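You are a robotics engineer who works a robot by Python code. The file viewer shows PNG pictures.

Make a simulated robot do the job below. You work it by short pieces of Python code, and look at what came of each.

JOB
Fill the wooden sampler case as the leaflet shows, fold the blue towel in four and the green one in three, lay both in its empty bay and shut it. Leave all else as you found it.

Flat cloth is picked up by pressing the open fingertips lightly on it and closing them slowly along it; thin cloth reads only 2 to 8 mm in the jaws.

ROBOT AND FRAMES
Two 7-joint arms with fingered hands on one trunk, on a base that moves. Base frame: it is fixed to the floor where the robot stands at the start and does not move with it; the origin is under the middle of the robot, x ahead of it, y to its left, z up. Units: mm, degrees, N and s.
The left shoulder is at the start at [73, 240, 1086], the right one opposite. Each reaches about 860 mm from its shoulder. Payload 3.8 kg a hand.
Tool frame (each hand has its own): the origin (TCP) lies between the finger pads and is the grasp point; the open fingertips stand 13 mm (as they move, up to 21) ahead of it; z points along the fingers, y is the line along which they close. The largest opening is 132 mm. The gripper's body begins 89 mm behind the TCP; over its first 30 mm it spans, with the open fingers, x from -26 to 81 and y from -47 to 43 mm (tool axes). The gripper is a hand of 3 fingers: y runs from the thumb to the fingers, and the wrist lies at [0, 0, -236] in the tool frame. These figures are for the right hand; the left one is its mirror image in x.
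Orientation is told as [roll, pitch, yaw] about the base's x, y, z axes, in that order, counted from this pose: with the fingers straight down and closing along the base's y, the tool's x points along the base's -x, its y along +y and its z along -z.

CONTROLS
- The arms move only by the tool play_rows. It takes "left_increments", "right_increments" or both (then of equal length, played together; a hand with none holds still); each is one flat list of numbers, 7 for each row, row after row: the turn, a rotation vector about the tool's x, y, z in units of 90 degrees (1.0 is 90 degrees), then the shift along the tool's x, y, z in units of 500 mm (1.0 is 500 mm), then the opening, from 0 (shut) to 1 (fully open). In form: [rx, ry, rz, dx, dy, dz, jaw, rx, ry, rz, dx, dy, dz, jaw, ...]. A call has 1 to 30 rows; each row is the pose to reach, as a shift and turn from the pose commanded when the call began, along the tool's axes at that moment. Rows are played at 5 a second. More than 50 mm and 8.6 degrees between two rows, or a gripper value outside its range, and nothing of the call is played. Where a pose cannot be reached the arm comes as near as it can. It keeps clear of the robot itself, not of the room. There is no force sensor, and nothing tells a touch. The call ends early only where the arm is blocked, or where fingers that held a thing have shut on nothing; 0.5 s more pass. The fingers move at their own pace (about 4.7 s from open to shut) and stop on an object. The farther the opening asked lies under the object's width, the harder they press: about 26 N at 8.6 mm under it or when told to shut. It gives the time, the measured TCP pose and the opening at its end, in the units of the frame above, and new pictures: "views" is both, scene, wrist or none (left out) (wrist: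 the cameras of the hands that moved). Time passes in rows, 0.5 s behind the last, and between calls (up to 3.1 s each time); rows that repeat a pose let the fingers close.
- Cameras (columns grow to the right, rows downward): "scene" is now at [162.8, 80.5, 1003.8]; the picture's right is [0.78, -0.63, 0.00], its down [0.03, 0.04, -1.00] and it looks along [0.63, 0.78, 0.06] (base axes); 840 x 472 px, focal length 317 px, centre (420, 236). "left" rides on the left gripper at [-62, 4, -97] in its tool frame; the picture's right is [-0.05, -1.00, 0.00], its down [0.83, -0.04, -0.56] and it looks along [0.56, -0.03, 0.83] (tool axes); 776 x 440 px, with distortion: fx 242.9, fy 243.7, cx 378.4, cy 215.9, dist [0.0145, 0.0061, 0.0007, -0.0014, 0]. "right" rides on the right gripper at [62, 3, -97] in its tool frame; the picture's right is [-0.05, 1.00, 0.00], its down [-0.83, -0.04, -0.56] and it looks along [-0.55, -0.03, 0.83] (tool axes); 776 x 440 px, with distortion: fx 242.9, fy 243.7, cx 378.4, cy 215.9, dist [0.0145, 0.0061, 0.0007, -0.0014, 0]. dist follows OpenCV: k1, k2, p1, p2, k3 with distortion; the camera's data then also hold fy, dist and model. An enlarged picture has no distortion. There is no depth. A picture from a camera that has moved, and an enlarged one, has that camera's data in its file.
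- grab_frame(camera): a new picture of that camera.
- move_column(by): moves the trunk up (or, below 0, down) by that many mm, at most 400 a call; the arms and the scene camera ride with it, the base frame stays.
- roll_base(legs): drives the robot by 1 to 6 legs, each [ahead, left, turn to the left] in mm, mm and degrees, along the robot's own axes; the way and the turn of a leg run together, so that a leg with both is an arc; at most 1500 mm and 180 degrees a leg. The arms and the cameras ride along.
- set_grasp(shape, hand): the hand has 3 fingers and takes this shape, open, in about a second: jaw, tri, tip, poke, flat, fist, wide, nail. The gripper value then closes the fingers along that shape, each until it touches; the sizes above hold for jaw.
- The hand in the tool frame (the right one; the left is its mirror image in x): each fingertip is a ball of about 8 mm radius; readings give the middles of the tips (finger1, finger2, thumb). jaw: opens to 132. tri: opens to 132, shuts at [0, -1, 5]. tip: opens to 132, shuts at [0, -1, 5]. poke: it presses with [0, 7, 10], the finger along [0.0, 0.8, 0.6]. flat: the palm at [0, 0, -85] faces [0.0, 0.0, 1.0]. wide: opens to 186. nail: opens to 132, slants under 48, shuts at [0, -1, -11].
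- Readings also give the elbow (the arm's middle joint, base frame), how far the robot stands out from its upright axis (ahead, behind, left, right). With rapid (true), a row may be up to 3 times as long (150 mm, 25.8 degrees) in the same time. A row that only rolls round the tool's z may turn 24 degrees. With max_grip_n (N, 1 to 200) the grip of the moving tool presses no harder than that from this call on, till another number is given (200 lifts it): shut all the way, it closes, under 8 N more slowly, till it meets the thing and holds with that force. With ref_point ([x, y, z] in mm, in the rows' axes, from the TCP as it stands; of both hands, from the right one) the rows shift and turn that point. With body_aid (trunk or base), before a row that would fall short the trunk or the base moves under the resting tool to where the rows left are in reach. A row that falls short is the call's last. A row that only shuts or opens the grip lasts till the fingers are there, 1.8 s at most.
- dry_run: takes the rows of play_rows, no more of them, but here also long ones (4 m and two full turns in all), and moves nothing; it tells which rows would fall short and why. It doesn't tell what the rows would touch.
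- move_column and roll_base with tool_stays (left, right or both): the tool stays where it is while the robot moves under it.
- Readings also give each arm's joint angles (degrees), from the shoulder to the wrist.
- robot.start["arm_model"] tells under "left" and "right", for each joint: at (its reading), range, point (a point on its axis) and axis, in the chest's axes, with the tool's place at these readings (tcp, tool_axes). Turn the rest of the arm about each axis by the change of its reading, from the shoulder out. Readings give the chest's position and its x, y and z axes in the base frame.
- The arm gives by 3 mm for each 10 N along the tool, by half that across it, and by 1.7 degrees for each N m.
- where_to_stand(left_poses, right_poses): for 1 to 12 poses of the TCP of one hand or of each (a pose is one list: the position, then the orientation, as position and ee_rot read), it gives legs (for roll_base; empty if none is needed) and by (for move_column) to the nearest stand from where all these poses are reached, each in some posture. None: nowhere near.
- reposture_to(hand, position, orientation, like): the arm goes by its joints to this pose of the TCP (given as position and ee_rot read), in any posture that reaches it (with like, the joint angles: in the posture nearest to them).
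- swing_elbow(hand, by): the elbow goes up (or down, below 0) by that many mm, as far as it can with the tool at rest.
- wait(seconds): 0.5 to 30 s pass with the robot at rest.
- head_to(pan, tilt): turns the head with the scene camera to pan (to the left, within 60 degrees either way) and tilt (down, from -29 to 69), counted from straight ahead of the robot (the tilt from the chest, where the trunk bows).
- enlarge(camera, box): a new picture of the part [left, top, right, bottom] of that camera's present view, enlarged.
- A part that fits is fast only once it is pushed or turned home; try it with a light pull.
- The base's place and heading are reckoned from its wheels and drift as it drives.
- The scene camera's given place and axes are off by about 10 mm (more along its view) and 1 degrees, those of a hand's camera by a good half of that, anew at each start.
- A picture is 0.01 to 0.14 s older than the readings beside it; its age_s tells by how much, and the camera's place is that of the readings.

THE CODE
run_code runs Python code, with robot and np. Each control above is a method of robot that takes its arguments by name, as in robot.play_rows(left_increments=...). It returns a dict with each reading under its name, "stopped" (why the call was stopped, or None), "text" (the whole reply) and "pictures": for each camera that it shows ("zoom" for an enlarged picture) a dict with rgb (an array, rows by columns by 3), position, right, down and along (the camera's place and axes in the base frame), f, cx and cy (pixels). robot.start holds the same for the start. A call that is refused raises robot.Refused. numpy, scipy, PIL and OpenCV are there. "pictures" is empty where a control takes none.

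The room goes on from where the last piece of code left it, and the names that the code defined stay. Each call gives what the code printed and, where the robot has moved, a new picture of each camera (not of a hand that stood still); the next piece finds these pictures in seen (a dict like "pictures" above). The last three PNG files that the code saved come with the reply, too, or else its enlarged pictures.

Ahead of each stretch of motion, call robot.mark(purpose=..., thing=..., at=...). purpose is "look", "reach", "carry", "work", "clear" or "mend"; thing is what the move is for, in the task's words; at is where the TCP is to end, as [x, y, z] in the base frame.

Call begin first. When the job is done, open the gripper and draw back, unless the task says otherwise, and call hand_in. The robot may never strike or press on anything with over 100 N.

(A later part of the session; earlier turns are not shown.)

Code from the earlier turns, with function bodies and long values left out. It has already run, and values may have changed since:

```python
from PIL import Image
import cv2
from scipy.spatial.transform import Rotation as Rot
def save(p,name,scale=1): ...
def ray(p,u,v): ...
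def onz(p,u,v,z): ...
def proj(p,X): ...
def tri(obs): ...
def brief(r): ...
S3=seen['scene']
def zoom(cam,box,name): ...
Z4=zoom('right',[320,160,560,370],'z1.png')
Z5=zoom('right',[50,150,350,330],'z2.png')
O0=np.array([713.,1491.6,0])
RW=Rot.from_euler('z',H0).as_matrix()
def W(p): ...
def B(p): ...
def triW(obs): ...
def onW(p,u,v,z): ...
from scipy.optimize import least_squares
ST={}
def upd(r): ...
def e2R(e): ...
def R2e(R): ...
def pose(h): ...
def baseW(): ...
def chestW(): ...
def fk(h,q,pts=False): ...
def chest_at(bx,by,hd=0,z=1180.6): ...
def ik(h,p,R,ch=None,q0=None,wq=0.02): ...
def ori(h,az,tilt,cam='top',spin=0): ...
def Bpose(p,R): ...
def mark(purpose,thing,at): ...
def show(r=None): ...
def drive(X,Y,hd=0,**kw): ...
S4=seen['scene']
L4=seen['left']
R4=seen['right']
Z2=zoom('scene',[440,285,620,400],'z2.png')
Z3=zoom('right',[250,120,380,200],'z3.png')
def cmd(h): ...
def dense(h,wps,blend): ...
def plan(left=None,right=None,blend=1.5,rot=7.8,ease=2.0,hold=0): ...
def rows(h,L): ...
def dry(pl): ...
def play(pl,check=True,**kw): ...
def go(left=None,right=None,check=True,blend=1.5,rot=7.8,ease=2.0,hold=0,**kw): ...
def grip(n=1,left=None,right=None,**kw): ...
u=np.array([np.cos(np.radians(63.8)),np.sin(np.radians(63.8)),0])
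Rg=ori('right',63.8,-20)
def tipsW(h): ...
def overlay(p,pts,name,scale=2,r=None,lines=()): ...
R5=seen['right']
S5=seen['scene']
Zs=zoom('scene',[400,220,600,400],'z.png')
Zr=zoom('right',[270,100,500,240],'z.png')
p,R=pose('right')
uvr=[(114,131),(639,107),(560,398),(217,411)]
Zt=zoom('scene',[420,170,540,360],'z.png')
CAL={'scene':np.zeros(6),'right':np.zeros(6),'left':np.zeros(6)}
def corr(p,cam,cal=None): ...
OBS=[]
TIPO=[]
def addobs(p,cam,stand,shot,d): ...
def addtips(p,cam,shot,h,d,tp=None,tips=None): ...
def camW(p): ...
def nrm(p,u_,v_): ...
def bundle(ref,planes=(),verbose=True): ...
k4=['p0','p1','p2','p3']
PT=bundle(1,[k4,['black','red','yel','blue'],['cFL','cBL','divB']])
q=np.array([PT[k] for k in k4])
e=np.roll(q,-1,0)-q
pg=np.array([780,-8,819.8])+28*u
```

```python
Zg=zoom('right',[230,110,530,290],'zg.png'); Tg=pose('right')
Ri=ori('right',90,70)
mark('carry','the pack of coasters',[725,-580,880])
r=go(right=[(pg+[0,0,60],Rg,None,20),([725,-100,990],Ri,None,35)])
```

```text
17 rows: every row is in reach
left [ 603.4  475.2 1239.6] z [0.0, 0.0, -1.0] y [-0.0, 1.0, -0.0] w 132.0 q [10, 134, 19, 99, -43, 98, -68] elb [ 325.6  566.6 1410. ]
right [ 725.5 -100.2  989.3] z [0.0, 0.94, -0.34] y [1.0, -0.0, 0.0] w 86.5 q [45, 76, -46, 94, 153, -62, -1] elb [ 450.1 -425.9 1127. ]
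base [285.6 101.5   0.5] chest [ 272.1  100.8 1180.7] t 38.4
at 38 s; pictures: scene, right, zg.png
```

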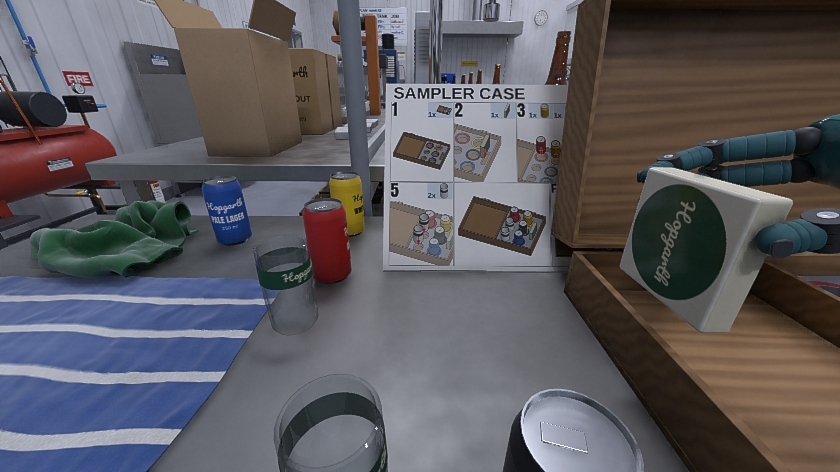

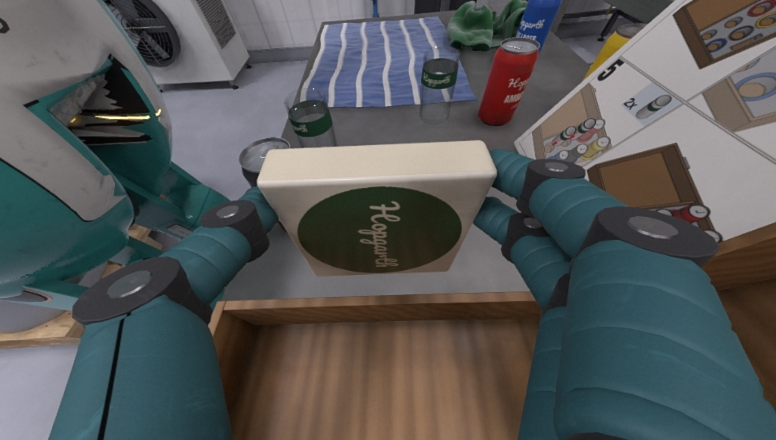

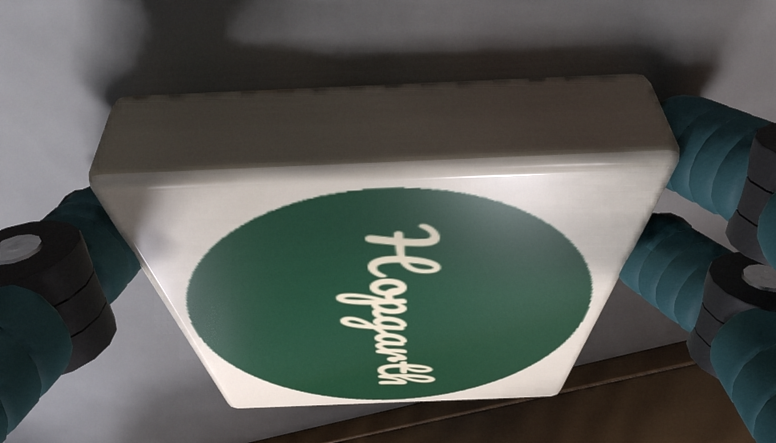

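```python
r=drive(285,-370); 
r=upd(robot.head_to(pan=-18,tilt=35)); show(r)
```

```text
left [ 603.6   -8.9 1240. ] z [0.0, 0.0, -1.0] y [-0.01, 1.0, -0.0] w 132.0 q [10, 134, 19, 99, -43, 98, -68] elb [ 325.6   80.8 1410. ]
right [ 730.1 -582.9  989.2] z [-0.01, 0.94, -0.34] y [1.0, 0.01, 0.0] w 86.5 q [45, 76, -46, 94, 153, -62, -1] elb [ 457.6 -910.7 1127. ]
base [ 289.8 -384.4    0.8] chest [ 274.8 -385.4 1180.7] t 44.1
at 44 s; pictures: scene, right, left
```

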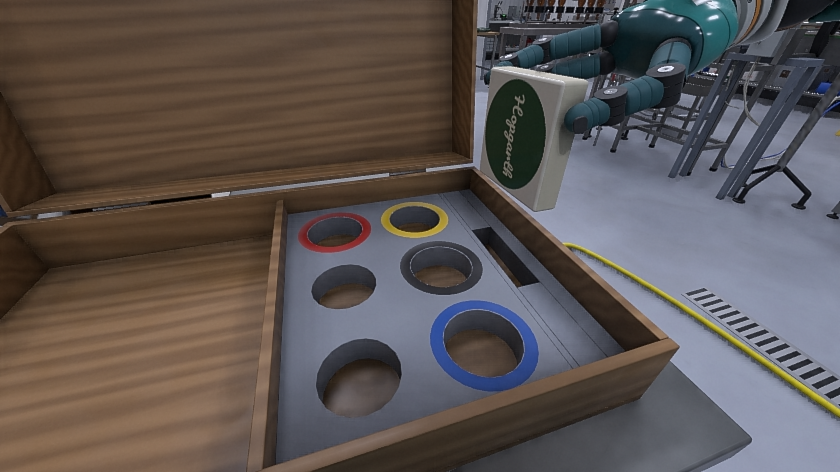

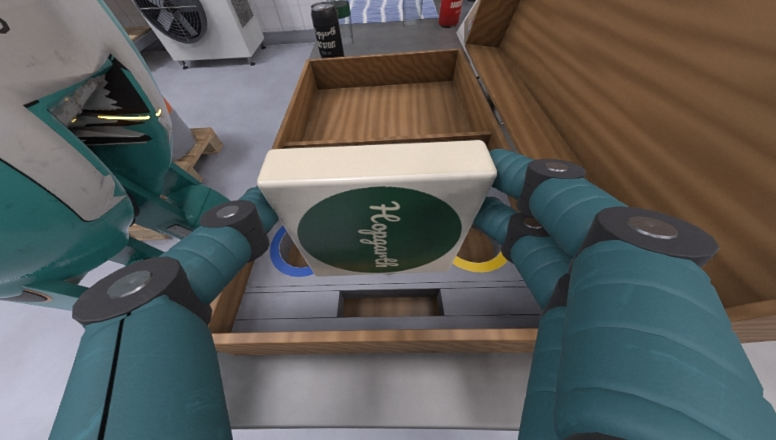

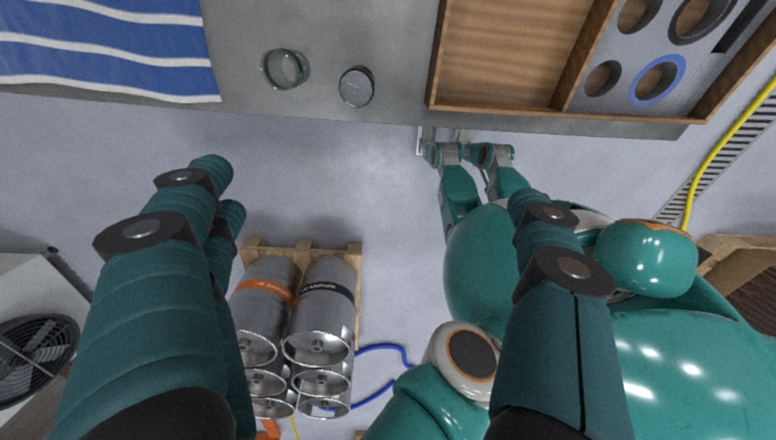

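```python
S6=seen['scene']; R6=seen['right']; L6=seen['left']
Za=zoom('scene',[380,170,620,305],'z1.png')
Zb=zoom('right',[260,225,520,365],'z2.png')
Zc=zoom('scene',[440,55,720,215],'z3.png')
Zd=zoom('left',[530,0,776,140],'z4.png')
save(S6,'s.png',2)
Image.fromarray(np.vstack([Za['rgb'],Zc['rgb']]).astype(np.uint8)).save('a.png')
Image.fromarray(np.vstack([Zb['rgb'],Zd['rgb']]).astype(np.uint8)).save('b.png')
```

```text
at 44 s; pictures: s.png, a.png, b.png
```

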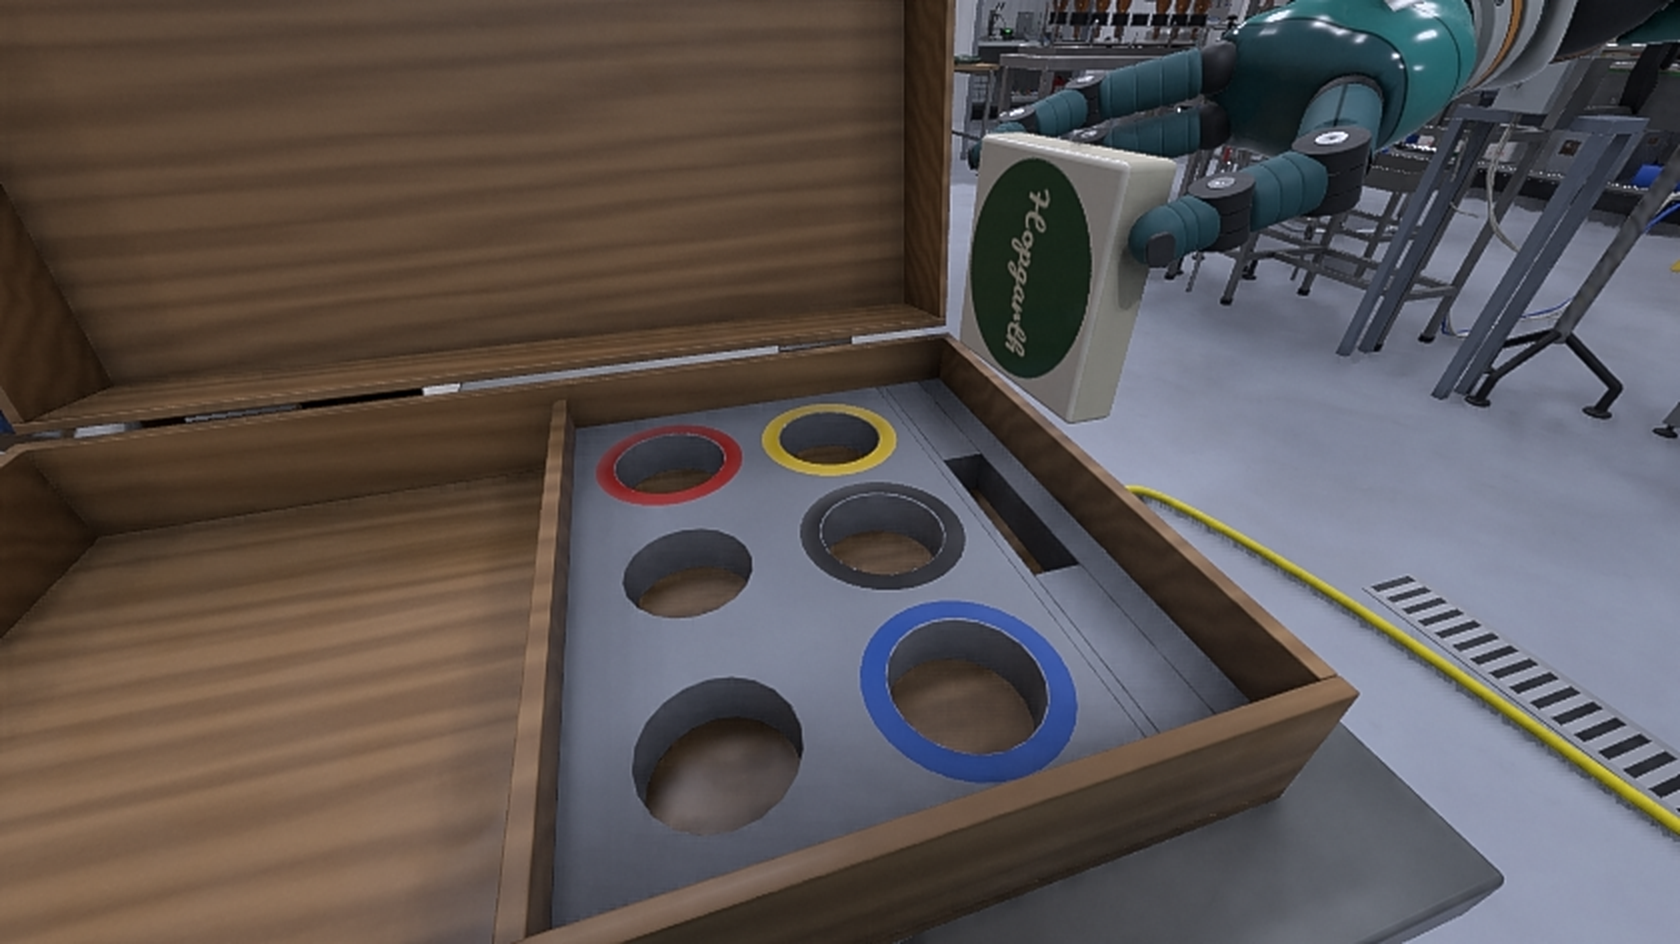

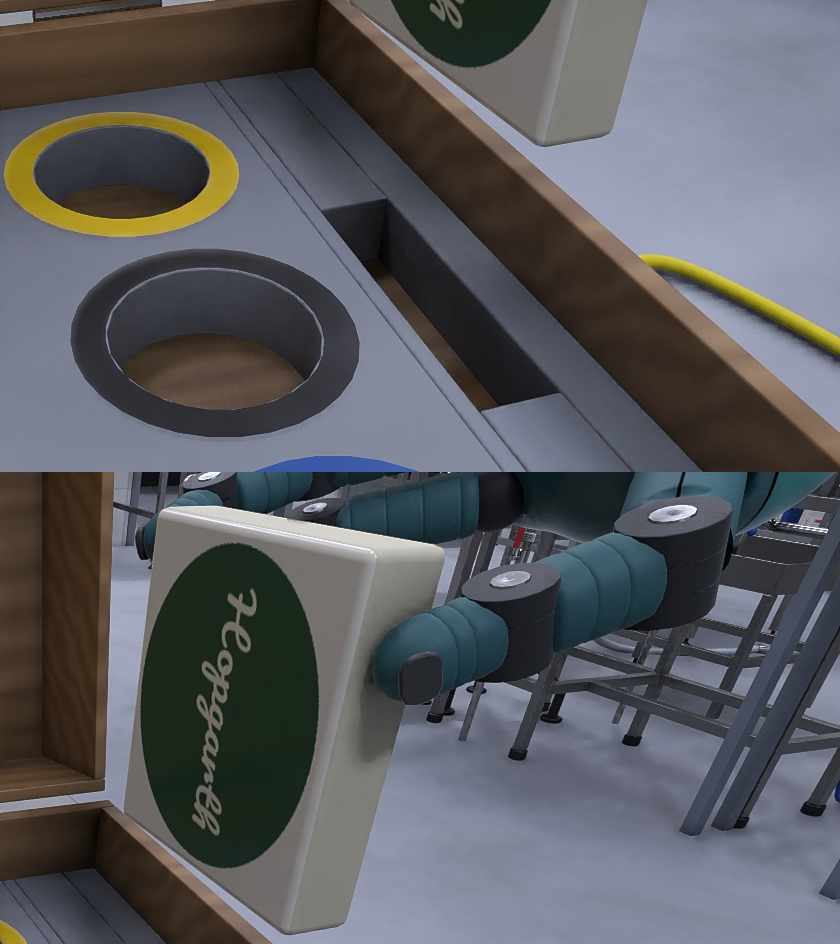

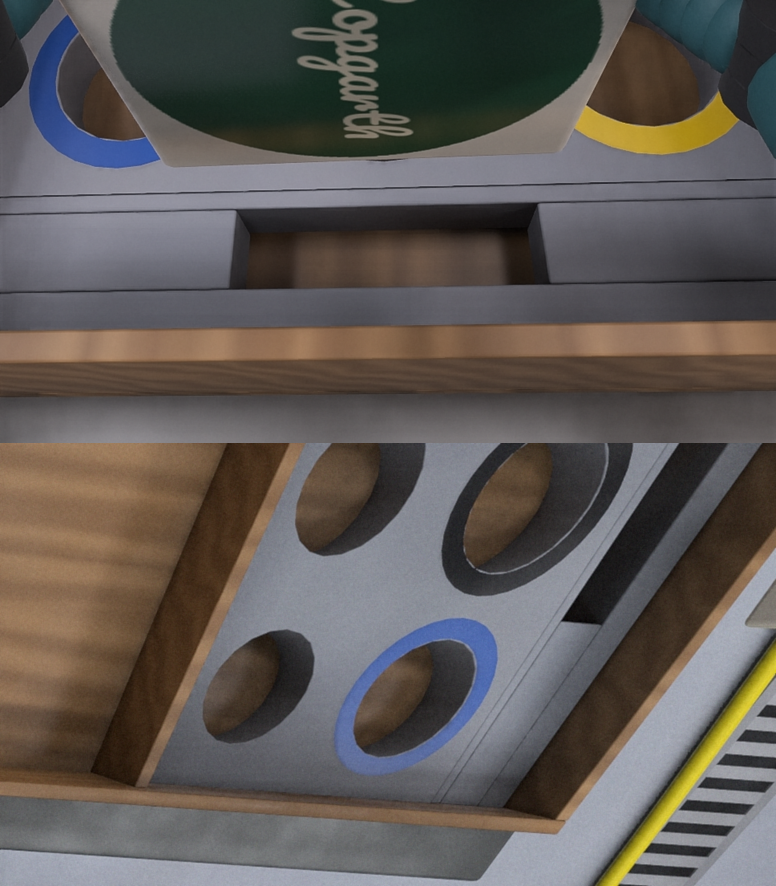

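```python
Zg6=dict(Zg); 
for k in('position','right','down','along'): Zg6[k]=R6[k]
addobs(Za,'scene',2,None,dict(sBL=(325,210),sBR=(386,198),sFL=(481,411),sFR=(563,393)))
addobs(Zb,'right',2,'r6',dict(sFL=(236,209),sBL=(539,202),sFR=(229,289),sBR=(551,283)))
addobs(Zd,'left',2,'l6',dict(sFL=(563,178),sFR=(601,182),cFR=(558,391)))
addobs(S6,'scene',2,None,dict(cFR=(679.3,345.8),divB=(280,200)))
addobs(L6,'left',2,'l6',dict(cFL=(427,109),black=(355,89)))
addobs(R6,'right',2,'r6',dict(cFL=(308,60),cBL=(462,48)))
addobs(L4,'left',1,'l4',dict(black=(657,102),cFL=(692,118)))
addobs(Zc,'scene',2,None,dict(qLtf=(163,34),qLtn=(374,76),qRtn=(445,74),qRbn=(344,453)))
addobs(Zg6,'right',2,'r6',dict(qLtn=(115,97),qLtf=(647,73),qRtn=(88,178),qRbn=(230,409)))
addtips(L6,'left','l6','left',{0:(210,175),1:(228,217),2:(518,196)})
PT=bundle(2,[k4,['black','red','yel','blue'],['cFL','cBL','divB','cFR'],['sBL','sBR','sFL','sFR']])
for k,v in PT.items(): print(k,v)
print(pose('right')[0],cmd('right')[0])
```

```text
cal [[-7.27, -3.88, 14.12, 0.25, 1.63, -0.03], [3.63, 3.76, 8.86, -0.31, -1.15, 0.18], [4.41, 4.54, -2.04, -0.37, -0.08, 0.55]]
stands {0: [-9.0, 5.3, 0.8], 1: [-5.7, 10.2, 0.9]}
shots {'l4': [-1.8, 0.3, -0.2, 0.1, 0.1, -0.1], 'l6': [-0.5, 0.3, 0.8, 0.0, 0.0, 0.1], 'r3': [-0.2, 0.1, -0.9, -0.1, 0.1, 0.0], 'r4': [1.1, -0.3, -2.3, -0.1, 0.2, 0.1], 'r5': [0.4, -2.4, 0.9, -0.1, -0.0, 0.2], 'r6': [0.8, 0.8, 1.3, -0.2, 0.5, -0.2]}
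rms 1.0629860504555384 [('tip', 'left', np.float64(3.5)), ('divB', 'scene', np.float64(3.3)), ('cFL', 'right', np.float64(3.2)), ('tip', 'scene', np.float64(3.0)), ('leafTL', 'right', np.float64(2.8)), ('divB', 'right', np.float64(1.9))]
black [613.9  24.1 917. ]
blue [1063.3  423.1  917.3]
cBL [ 887.8 -115.3  867.7]
cFL [ 584.  -104.8  867.4]
cFR [ 576.8 -615.8  866.9]
divB [ 864.6 -363.1  865.6]
leafBL [946.7 142.  807.9]
leafTL [1092.3  137.  1070.3]
p0 [766.8  41.  822.9]
p1 [847.8  -1.9 823. ]
p2 [805.3 -83.4 822.8]
p3 [723.7 -40.1 823.1]
pb [766.8  40.7 804. ]
qLtf [ 777.3 -566.8 1007. ]
qLtn [ 688.  -567.5 1009.5]
qRbn [ 684.  -585.4  916.3]
qRtn [ 688.5 -586.5 1009.3]
red [933.9 217.7 917.4]
sBL [ 781.  -569.5  836.8]
sBR [ 781.2 -593.8  836.6]
sFL [ 682.  -567.8  836.5]
sFR [ 681.7 -592.9  836.2]
yel [1095.6  218.5  917.2]
[ 730.1 -582.9  989.2] [ 730.1 -582.9  989.2]
at 44 s; pictures: none, as the robot has not moved
```

```python
Ri=ori('right',89.3,70)
r=go(right=[([730.3,-587.5,917],Ri,None,20)])
R7=seen['right']; S7=seen['scene']
Za=zoom('scene',[440,190,600,300],'z1.png')
Zb=zoom('right',[270,220,500,350],'z2.png')
```

```text
6 rows: every row is in reach
left [ 603.6   -8.9 1240. ] z [0.0, 0.0, -1.0] y [-0.01, 1.0, -0.0] w 132.0 q [10, 134, 19, 99, -43, 99, -68] elb [ 325.7   80.9 1409.1]
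right [ 730.6 -587.6  916.6] z [0.01, 0.94, -0.35] y [1.0, -0.01, 0.0] w 86.5 q [35, 66, -37, 87, 142, -65, -2] elb [ 447.7 -896.1 1062. ]
base [ 289.8 -384.3    0.8] chest [ 275.3 -385.4 1180.4] t 45.7
at 46 s; pictures: scene, right, z1.png, z2.png
```

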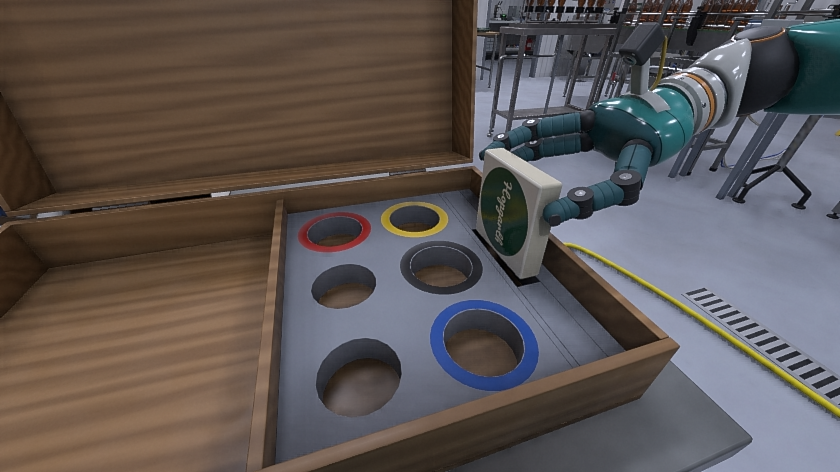

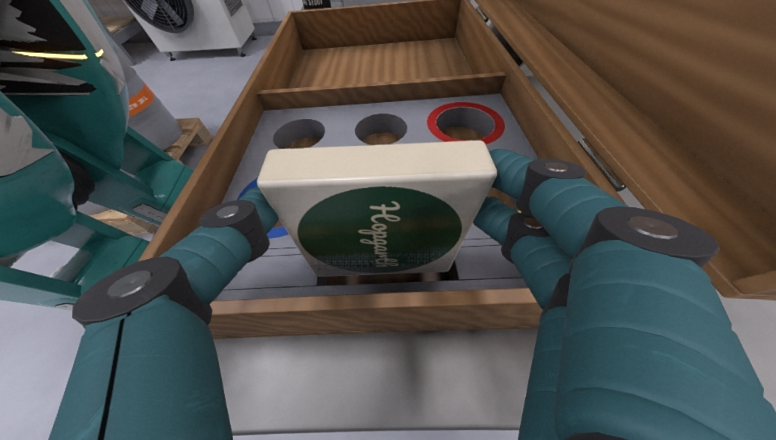

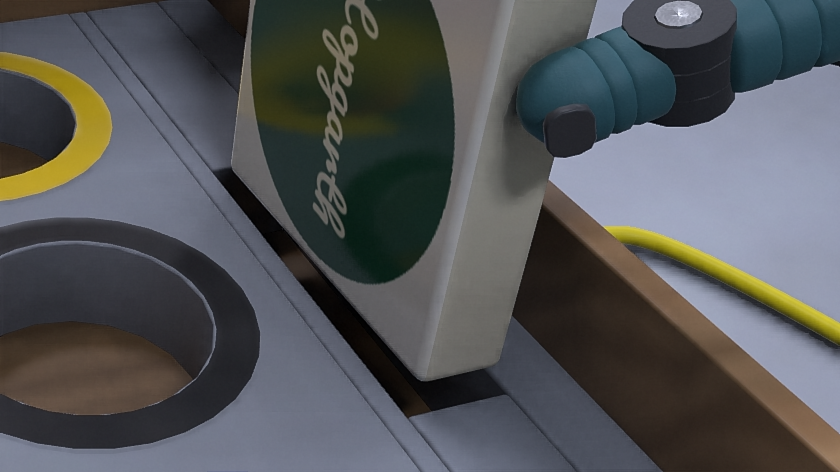

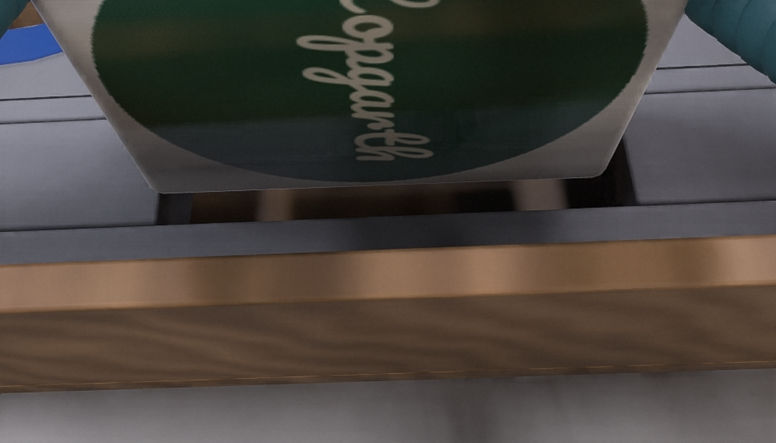

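```python
show()
def C(p,cam): return corr(p,cam)
zb=C(Zb,'right'); za=C(Za,'scene')
print('slot R',onW(zb,156,225,836),onW(zb,637,205,836),'slot F (scene)',onW(za,410,416,836.5),onW(za,507,394,836.5),onW(za,213,170,836.5))
for z in(841,844,847):
    print(z,'pack R',onW(zb,153,194,z),onW(zb,604,176,z),'scene',onW(za,420,382,z),onW(za,499,364,z),onW(za,231,167,z))
print(triW([(zb,153,194),(za,499,364)]),triW([(zb,156,225),(za,507,394)]))
```

```text
left [ 603.6   -8.9 1240. ] z [0.0, 0.0, -1.0] y [-0.01, 1.0, -0.0] w 132.0 q [10, 134, 19, 99, -43, 99, -68] elb [ 325.7   80.9 1409.1]
right [ 730.6 -587.6  916.6] z [0.01, 0.94, -0.35] y [1.0, -0.01, 0.0] w 86.5 q [35, 66, -37, 87, 142, -65, -2] elb [ 447.7 -896.1 1062. ]
base [ 289.8 -384.3    0.8] chest [ 275.3 -385.4 1180.4] t 45.7
slot R [ 683.6 -594.2  836. ] [ 781.8 -594.6  836. ] slot F (scene) [ 682.  -567.6  836.5] [ 681.5 -592.   836.5] [ 781.7 -569.5  836.5]
841 pack R [ 683.8 -589.5  841. ] [ 775.2 -590.2  841. ] scene [ 686.7 -572.1  841. ] [ 686.5 -592.2  841. ] [ 775.6 -571.3  841. ]
844 pack R [ 684.8 -590.8  844. ] [ 774.5 -591.4  844. ] scene [ 684.  -569.7  844. ] [ 683.8 -589.5  844. ] [ 771.6 -568.9  844. ]
847 pack R [ 685.7 -592.   847. ] [ 773.7 -592.7  847. ] scene [ 681.4 -567.3  847. ] [ 681.1 -586.8  847. ] [ 767.5 -566.5  847. ]
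(array([ 684.5, -590.4,  843.1]), [0.1, 0.1]) (array([ 683.2, -593.7,  834.6]), [0.0, 0.0])
at 46 s; pictures: none, as the robot has not moved
```

```python
r=go(right=[([733.0,-588,914.5],Ri,None,5),([733.0,-588,887.5],Ri,None,10)],blend=0.3,ease=1)
Za=zoom('scene',[440,170,680,305],'z1.png')
```

```text
5 rows: every row is in reach
left [ 603.7   -8.9 1240. ] z [0.0, 0.0, -1.0] y [-0.01, 1.0, -0.0] w 132.0 q [10, 134, 19, 99, -43, 99, -68] elb [ 325.7   80.9 1409.1]
right [ 732.5 -588.3  887.2] z [0.01, 0.94, -0.35] y [1.0, -0.01, -0.0] w 86.5 q [34, 62, -38, 83, 141, -66, -5] elb [ 450.2 -886.1 1045.9]
base [ 289.8 -384.4    0.8] chest [ 275.4 -385.5 1180.4] t 47.0
at 47 s; pictures: scene, right, z1.png
```

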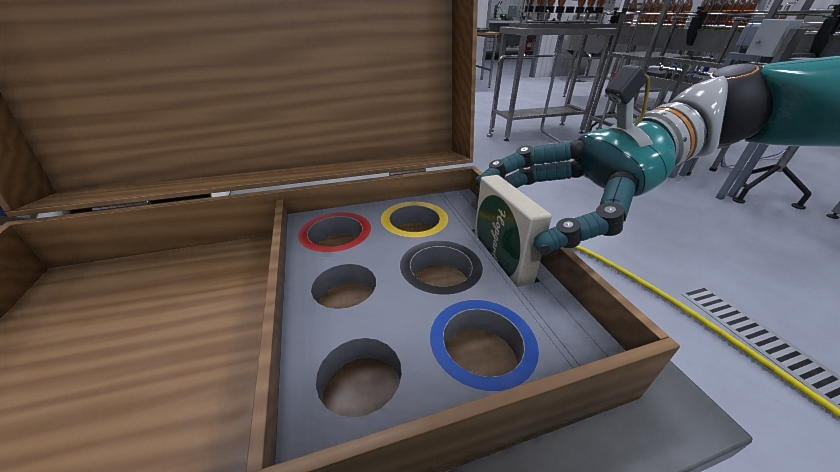

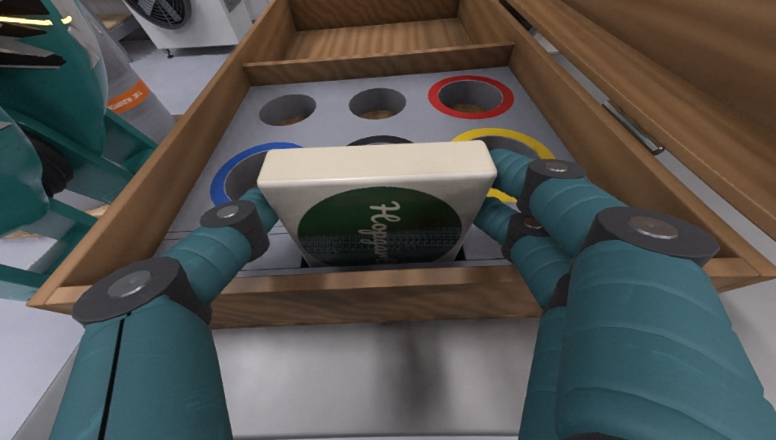

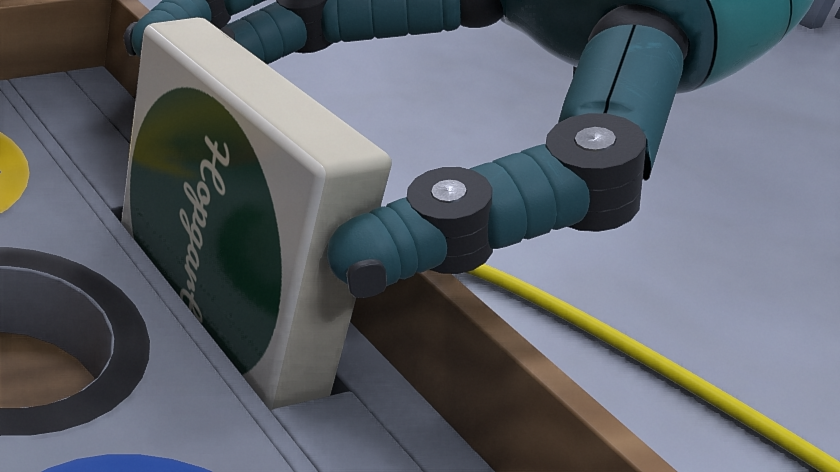

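```python
mark('clear','the pack of coasters',[730,-620,1080])
r=grip(1,right=108)
b=baseW()
pl=plan(right=[([733,-600,945],Ri,106,25),([720,-620,1090],ori('right',10,45),85,40)],
        left=[([b[0]+335,b[1]+355,1220],ori('left',-3,8),125,40),([b[0]+440,b[1]+170,1090],ori('left',-30,40),85,40)])
r=play(pl); 
if r: show(r)
```

```text
{'right': (106.9, [[12.2, 62.0, 4.8], [-12.2, 62.5, 6.2], [-1.0, -62.8, 4.3]])}
15 rows: every row is in reach
left [ 729.1 -214.3 1090.1] z [0.55, -0.32, -0.77] y [0.5, 0.87, -0.0] w 83.5 q [-26, 140, 40, 127, -87, 27, -45] elb [ 413.    59.1 1398. ]
right [ 719.6 -620.  1089.8] z [0.69, 0.13, -0.71] y [0.18, -0.98, -0.0] w 85.1 q [59, 89, -33, 144, 66, -74, 156] elb [ 437.6 -922.3 1224. ]
base [ 289.8 -384.4    0.8] chest [ 273.9 -385.4 1181.2] t 52.1
at 52 s; pictures: scene, right, left
```

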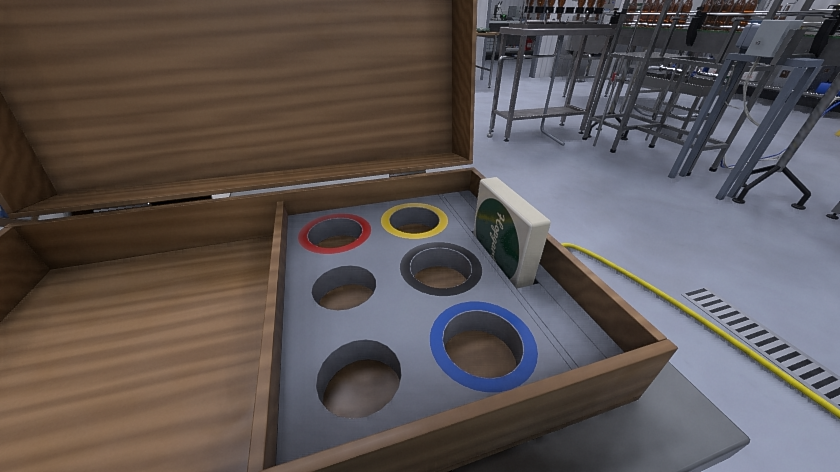

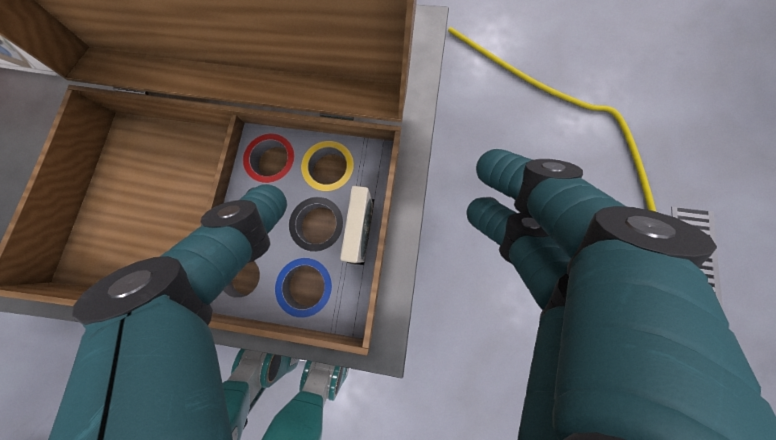

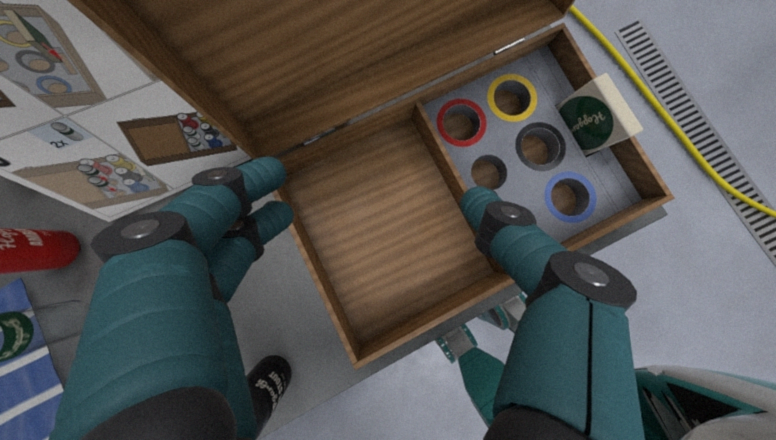

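```python
S8=seen['scene']; R8=seen['right']; L8=seen['left']
def projN(p,Xw):
    Xb=(RW@np.asarray(Xw,float).T).T+O0-np.array(p['position'])
    cc_=Xb@np.c_[p['right'],p['down'],p['along']]
    x=cc_[:,0]/cc_[:,2];y=cc_[:,1]/cc_[:,2]
    if p.get('dist') is not None and np.any(p['dist']):
        k1,k2,p1,p2,k3=p['dist']; r2=x*x+y*y; g=1+k1*r2+k2*r2*r2+k3*r2**3
        x,y=x*g+2*p1*x*y+p2*(r2+2*x*x),y*g+p1*(r2+2*y*y)+2*p2*x*y
    uv=np.c_[p['cx']+p['f']*x,p['cy']+p.get('fy',p['f'])*y]; uv[cc_[:,2]<=1]=-1e4
    return uv
def rect(p,X0,X1,Y0,Y1,z,s=2,grid=50):
    """top view: up = +X, left = +Y"""
    h=int((X1-X0)*s);w=int((Y1-Y0)*s)
    jj,ii=np.meshgrid(np.arange(w),np.arange(h)); P=np.c_[(X1-ii/s).ravel(),(Y1-jj/s).ravel(),np.full(h*w,z)]
    uv=projN(p,P).astype(np.float32)
    im=cv2.remap(np.asarray(p['rgb']).astype(np.uint8),uv[:,0].reshape(h,w),uv[:,1].reshape(h,w),cv2.INTER_CUBIC)
    if grid:
        for X in range(int(np.ceil(X0/grid))*grid,int(X1)+1,grid):
            for Y in range(int(np.ceil(Y0/grid))*grid,int(Y1)+1,grid):
                cv2.drawMarker(im,(int((Y1-Y)*s),int((X1-X)*s)),(255,0,255),cv2.MARKER_CROSS,7,1)
            cv2.putText(im,str(X),(2,int((X1-X)*s)+4),0,0.4,(255,255,0),1)
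        for Y in range(int(np.ceil(Y0/grid))*grid,int(Y1)+1,grid): cv2.putText(im,str(Y),(int((Y1-Y)*s)-14,12),0,0.4,(255,255,0),1)
    return im
from scipy.ndimage import map_coordinates, gaussian_filter
def fitcirc(p,c0,r0,z,rng=6,fixr=False,arc=None):
    img=gaussian_filter(np.asarray(p['rgb']).astype(float),(0.6,0.6,0)); c_=np.array(c0[:2],float); r_=r0
    for it,w in enumerate((rng,rng*0.6,2.5)):
        pts=[]
        for a in (np.linspace(0,2*np.pi,72,endpoint=False) if arc is None else np.radians(np.linspace(arc[0],arc[1],50))):
            rr=np.arange(r_-w,r_+w,0.25); P=np.c_[c_[0]+rr*np.cos(a),c_[1]+rr*np.sin(a),np.full(len(rr),z)]
            uv=projN(p,P)
            if uv.min()<1 or uv[:,0].max()>img.shape[1]-2 or uv[:,1].max()>img.shape[0]-2: continue
            v=np.stack([map_coordinates(img[...,k],[uv[:,1],uv[:,0]],order=3 if False else 1) for k in range(3)],1)
            g=gaussian_filter(np.linalg.norm(np.gradient(v,axis=0),axis=1),2); k=g.argmax()
            if 1<k<len(rr)-2: pts.append(P[k,:2])
        pts=np.array(pts)
        s=least_squares(lambda x:np.linalg.norm(pts-x[:2],axis=1)-(r0 if fixr else x[2]),[*c_,r_],loss='cauchy',f_scale=0.5); c_=s.x[:2]; r_=r0 if fixr else s.x[2]
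    res=np.abs(s.fun); return np.r_[c_,z],round(float(r_),1),int((res<1).sum())
ims=[rect(C(p,cn),570,900,-630,-340,836.5,1.6) for p,cn in((S8,'scene'),(R8,'right'),(L8,'left'))]
Image.fromarray(np.hstack(ims)).save('a.png')
```

```text
at 52 s; pictures: a.png
```

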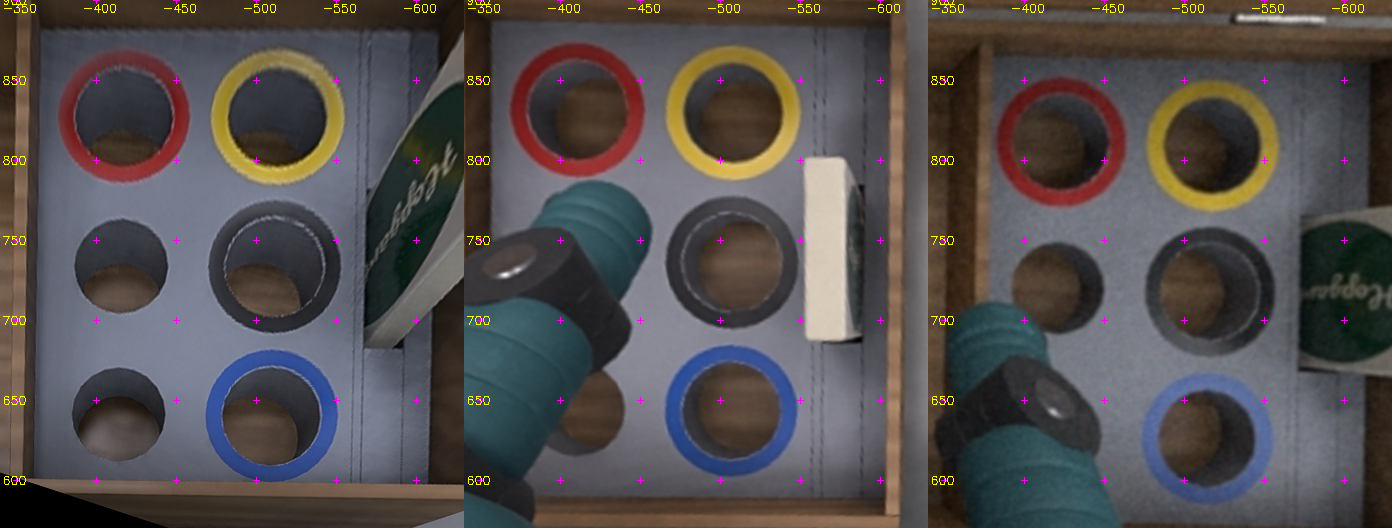

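```python
HN=dict(hR=(828,-417,41),hY=(827,-513,41),hK=(733,-511,41),hB=(640,-509,41),hG2=(734,-415,29),hG1=(641,-414,29))
def addholes(p,cam,stand,shot,names,off=(0,0),z=836.5,src=None):
    pc=C(p,cam); out={}
    for n in names:
        x,y,r0=HN[n]; c_,rr,k=fitcirc(pc,(x+off[0],y+off[1]),r0,z); print(cam,n,c_,rr,k); out[n]=c_
        if k>30 and stand is not None: addobs(p,cam,stand,shot,{n:tuple(projN(pc,c_[None])[0])})
    return out
addholes(S8,'scene',2,None,HN); addholes(R8,'right',2,'r8',['hR','hY','hK','hB'],(3,5)); addholes(L8,'left',2,'l8',['hR','hY','hK','hB','hG2'],(-16,-5))
addholes(L6,'left',2,'l6',['hB','hG1'],(0,0))
Zl=zoom('left',[200,130,560,270],'z1.png'); Zr=zoom('right',[200,130,560,270],'z2.png')
overlay(C(Zl,'left'),tipsW('left'),'z1.png',1,8); overlay(C(Zr,'right'),tipsW('right'),'z2.png',1,8)
```

```text
scene hR [ 827.4 -417.3  836.5] 40.9 72
scene hY [ 827.2 -513.3  836.5] 41.7 71
scene hK [ 733.6 -511.3  836.5] 41.2 71
scene hB [ 640.3 -509.5  836.5] 41.3 72
scene hG2 [ 733.8 -415.5  836.5] 29.1 72
scene hG1 [ 641.2 -413.8  836.5] 29.1 72
right hR [ 831.4 -410.6  836.5] 41.6 72
right hY [ 829.8 -507.9  836.5] 41.7 72
right hK [ 736.3 -507.2  836.5] 41.3 72
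right hB [ 643.4 -506.7  836.5] 41.1 72
left hR [ 811.3 -422.9  836.5] 40.2 72
left hY [ 809.3 -517.8  836.5] 40.7 72
left hK [ 717.8 -516.   836.5] 40.5 72
left hB [ 626.1 -514.5  836.5] 40.9 72
left hG2 [ 720.2 -420.8  836.5] 28.6 66
left hB [ 640.  -510.3  836.5] 40.5 66
left hG1 [ 641.4 -415.5  836.5] 28.6 72
at 52 s; pictures: z1.png, z2.png
```

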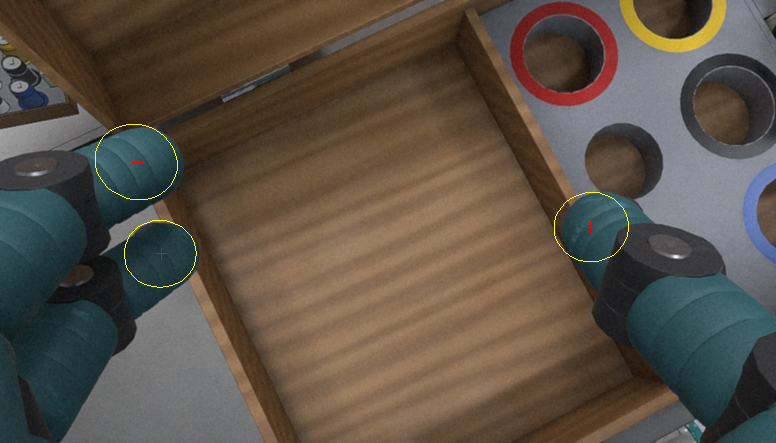

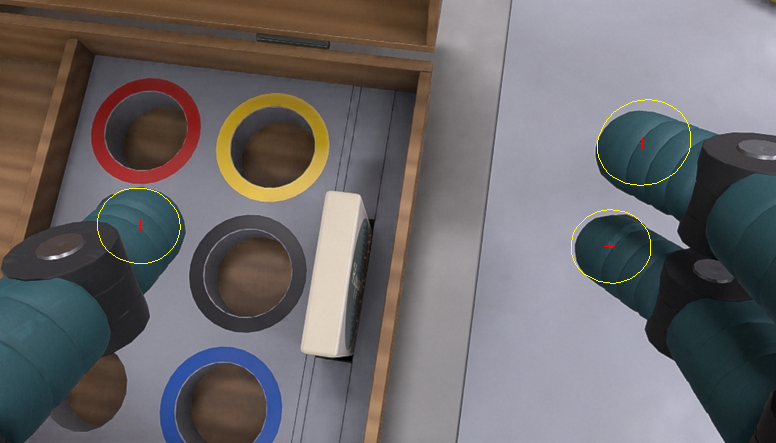

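```python
addtips(Zl,'left','l8','left',{0:(141,163),1:(162,255),2:(599,228)})
addtips(Zr,'right','r8','right',{0:(641,151),1:(613,249),2:(141,227)})
addobs(L8,'left',2,'l8',dict(cFL=(356,367),cFR=(675,200),cBL=(254,165),divB=(418,103)))
addobs(R8,'right',2,'r8',dict(cFR=(368,354),cBL=(69,86),divB=(234.5,115)))
OBS[:]=[o for o in OBS if not(o[4]=='cBL' and o[3]=='l8')]
PT=bundle(2,[k4,['black','red','yel','blue'],['cFL','cBL','divB','cFR'],['sBL','sBR','sFL','sFR']+list(HN)])
for k,v in PT.items():
    if k[0] in 'hsc': print(k,v)
for zc in(1180,1140):
  for by in(300,400):
    for t in (45,55):
        print(zc,by,t,'R',*ik('right',[1082,239,893],ori('right',10,t),chest_at(295,by,0,zc)),'L',*ik('left',[921,234,893],ori('left',-35,45),chest_at(295,by,0,zc)))
```

```text
cal [[-5.27, -3.72, 14.93, 0.17, 1.28, 0.14], [2.02, 3.33, 9.23, -0.4, -0.64, 0.13], [4.46, 4.41, -2.05, -0.24, -0.34, 0.36]]
stands {0: [-6.5, 3.8, -0.2], 1: [-4.1, 7.3, -0.2]}
shots {'l4': [-1.8, -0.4, 0.5, -0.1, 0.2, -0.1], 'l6': [-1.3, -1.2, 0.7, -0.2, 0.1, 0.1], 'l8': [6.6, 2.5, 3.8, 0.4, -0.4, 0.5], 'r3': [0.4, -0.6, -1.1, -0.3, 0.2, -0.1], 'r4': [1.0, -1.3, -1.8, -0.2, 0.2, -0.0], 'r5': [1.0, -2.1, -0.2, -0.1, -0.1, 0.1], 'r6': [-0.8, 1.8, 0.0, -0.2, 0.4, -0.1], 'r8': [-2.0, 1.2, -1.1, -0.3, 0.3, -0.0]}
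rms 1.0836165740483379 [('tip', 'left', np.float64(4.1)), ('cFL', 'right', np.float64(3.6)), ('tip', 'scene', np.float64(3.0)), ('leafTL', 'right', np.float64(2.9)), ('cFL', 'left', np.float64(2.7)), ('cFR', 'left', np.float64(2.7))]
cBL [ 888.8 -108.9  866.2]
cFL [ 584.9 -106.2  865.2]
cFR [ 576.8 -616.1  864.8]
hB [ 640.2 -509.6  836.5]
hG1 [ 641.  -414.3  836.7]
hG2 [ 733.5 -415.8  836.6]
hK [ 732.3 -510.8  836.8]
hR [ 825.5 -417.   837. ]
hY [ 824.5 -512.1  837. ]
sBL [ 779.9 -568.5  836.9]
sBR [ 780.  -592.6  836.7]
sFL [ 681.5 -566.8  836.5]
sFR [ 681.1 -591.7  836.2]
1180 300 45 R [ 86.    8.2 -54.1  13.8  54.  -36.6 107.9] 1.0 [ 634.   132.  1120.7] L [ -66.   147.    64.9  114.6 -130.9   16.6  -20.7] 237.1 [ 517.6  735.7 1304.3]
1180 300 55 R [ 76.7  16.9 -56.4  37.7  31.2 -34.4 132.5] 0.0 [ 629.8   69.7 1080.4] L [ -66.   147.    64.9  114.6 -130.9   16.6  -20.7] 237.1 [ 517.6  735.7 1304.3]
1180 400 45 R [ 77.5  25.7 -54.   35.9  54.5 -40.9 108.9] 0.1 [ 633.9  123.4 1100.2] L [ -66.   147.    69.   118.1 -131.    18.1  -18.7] 309.7 [ 517.7  834.6 1306.1]
1180 400 55 R [ 71.4  30.1 -55.5  48.   39.1 -32.8 125.2] 0.0 [ 619.5   89.8 1075.5] L [ -66.   147.    69.   118.1 -131.    18.1  -18.7] 309.7 [ 517.7  834.6 1306.1]
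1140 300 45 R [ 88.5  24.  -55.6  46.5  44.1 -51.2 125.9] 0.0 [ 663.7   52.  1070.1] L [ -66.   147.    74.7  112.7 -127.1   22.   -27. ] 187.6 [ 554.5  733.2 1236.7]
1140 300 55 R [ 81.2  26.1 -52.2  57.   27.4 -46.7 136.2] 0.0 [ 651.3   27.1 1035.9] L [ -66.   147.    74.7  112.7 -127.1   22.   -27. ] 187.6 [ 554.5  733.2 1236.7]
1140 400 45 R [ 82.9  36.5 -53.2  55.2  49.9 -50.  119.2] 0.0 [ 650.1   75.9 1064.7] L [ -66.   147.    78.1  116.3 -128.7   22.6  -23.7] 265.0 [ 554.5  832.4 1238.3]
1140 400 55 R [ 76.4  38.6 -51.   64.   35.6 -42.9 129.7] 0.0 [ 633.9   53.5 1037.4] L [ -66.   147.    78.1  116.3 -128.7   22.6  -23.7] 265.0 [ 554.5  832.4 1238.3]
at 52 s; pictures: none, as the robot has not moved
```

```python
mark('reach','the red and yellow cans',[921,234,893])
r=drive(292,390)
r=upd(robot.head_to(pan=-18,tilt=22)); show(r)
S9=seen['scene'] if False else r['pictures']['scene']
Z1=zoom('scene',[400,90,600,290],'z1.png')
```

```text
left [ 727.8  574.  1089.7] z [0.56, -0.32, -0.77] y [0.49, 0.87, -0.0] w 83.8 q [-26, 140, 40, 127, -87, 27, -44] elb [ 408.5  844.9 1397.9]
right [ 722.3  168.1 1090.3] z [0.69, 0.13, -0.71] y [0.19, -0.98, -0.0] w 85.1 q [60, 89, -33, 144, 66, -74, 156] elb [ 442.9 -137.  1225.1]
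base [291.5 399.1   1.7] chest [ 274.2  398.5 1181.2] t 60.5
at 61 s; pictures: scene, right, left, z1.png
```

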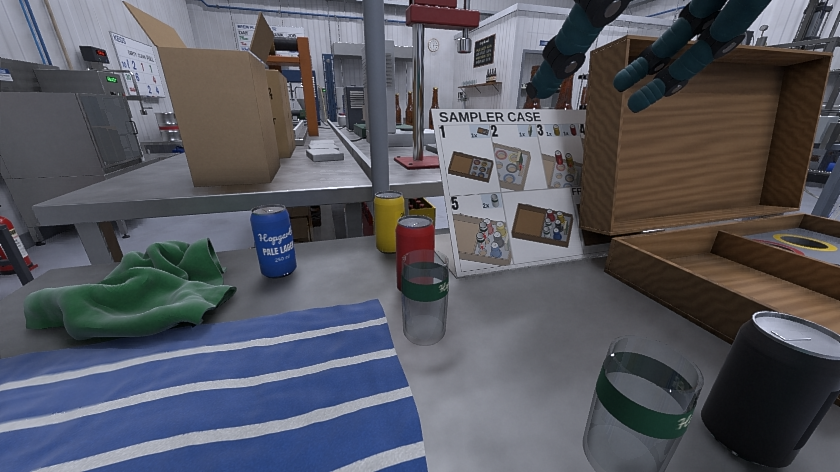

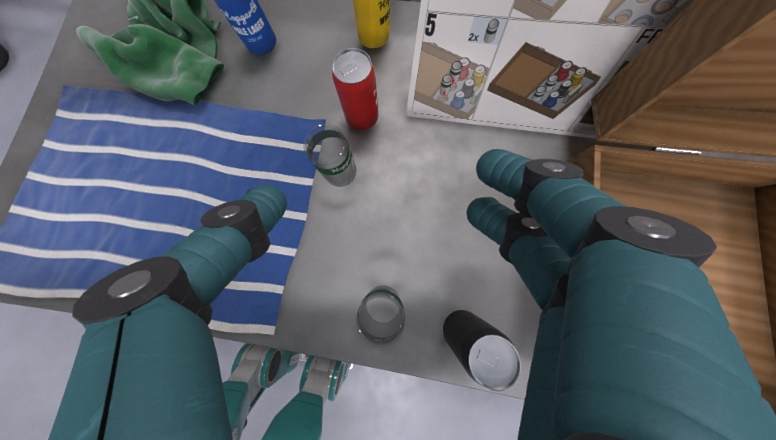

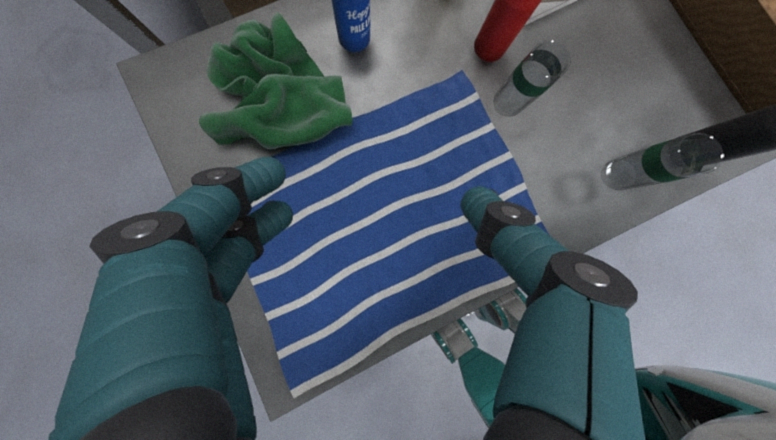

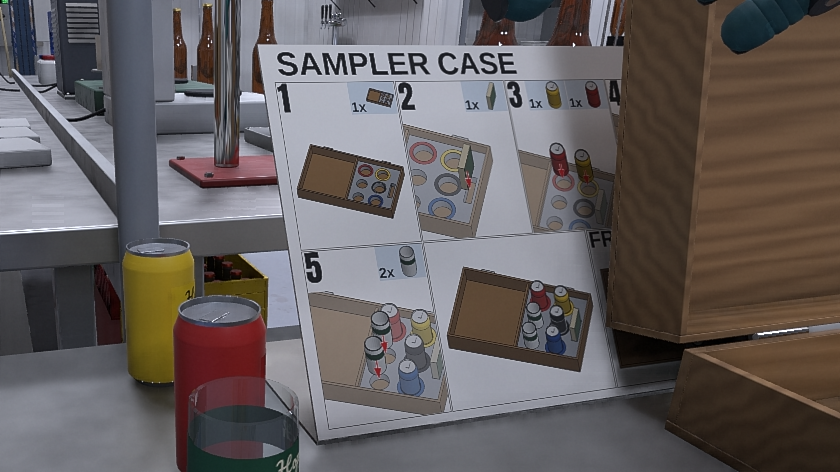

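```python
S9=seen['scene']; R9=seen['right']; L9=seen['left']
s9,r9,l9=C(S9,'scene'),C(R9,'right'),C(L9,'left'); z1=C(Z1,'scene')
print('red',triW([(z1,219,311),(r9,353,66)]),onW(z1,219,311,917.5),'yel',onW(z1,159,247,917.5),onW(z1,168,373,803),onW(r9,374,38,803))
print('red',fitcirc(r9,onW(r9,353,66,918),26,918,4),'black',fitcirc(r9,onW(r9,494,361,918),26,918,4))
print('blue top',onW(s9,269,210,917.5),'blue bot',onW(s9,279,270,803),onW(r9,261,43,803),onW(l9,356,41,803))
print('g2',triW([(s9,425,259),(r9,328,149),(l9,549,57)]),'g1',triW([(s9,656,365),(r9,381,317),(l9,697,155)]))
print('towel',onW(s9,377,299,803),onW(r9,326,120,803),onW(l9,463,71,803),'| FL',onW(l9,293,397,803),'FR',onW(r9,275,334,803),'BL',onW(r9,64,86,803))
print('table',onW(l9,117,64,803),onW(l9,272,421,803))
Zg1=zoom('left',[180,0,400,160],'z1.png'); Zg2=zoom('scene',[10,215,260,355],'z2.png'); Zg3=zoom('right',[60,0,260,115],'z3.png')
```

```text
red (array([941.4, 242.5, 915. ]), [1.5, 1.5]) [931.6 244.3 917.5] yel [1095.4  244.9  917.5] [1101.1  239.   803. ] [1104.8  248.2  803. ]
red (array([941.5, 244.9, 918. ]), 26.1, 61) black (array([617.3,  43.1, 918. ]), 25.0, 64)
blue top [1054.2  451.4  917.5] blue bot [1067.3  454.5  803. ] [1070.6  462.7  803. ] [1039.2  444.   803. ]
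g2 (array([823.7, 260.8, 908.8]), [4.4, 4.0, 4.3]) g1 (array([627.9, 162.2, 905.2]), [0.3, 9.5, 9.7])
towel [924.2 306.2 803. ] [927.7 308.  803. ] [904.6 298.6 803. ] | FL [559.2 794.4 803. ] FR [567.3 317.5 803. ] BL [930.3 805.5 803. ]
table [1168.3  822.   803. ] [544.8 834.8 803. ]
at 61 s; pictures: z1.png, z2.png, z3.png
```

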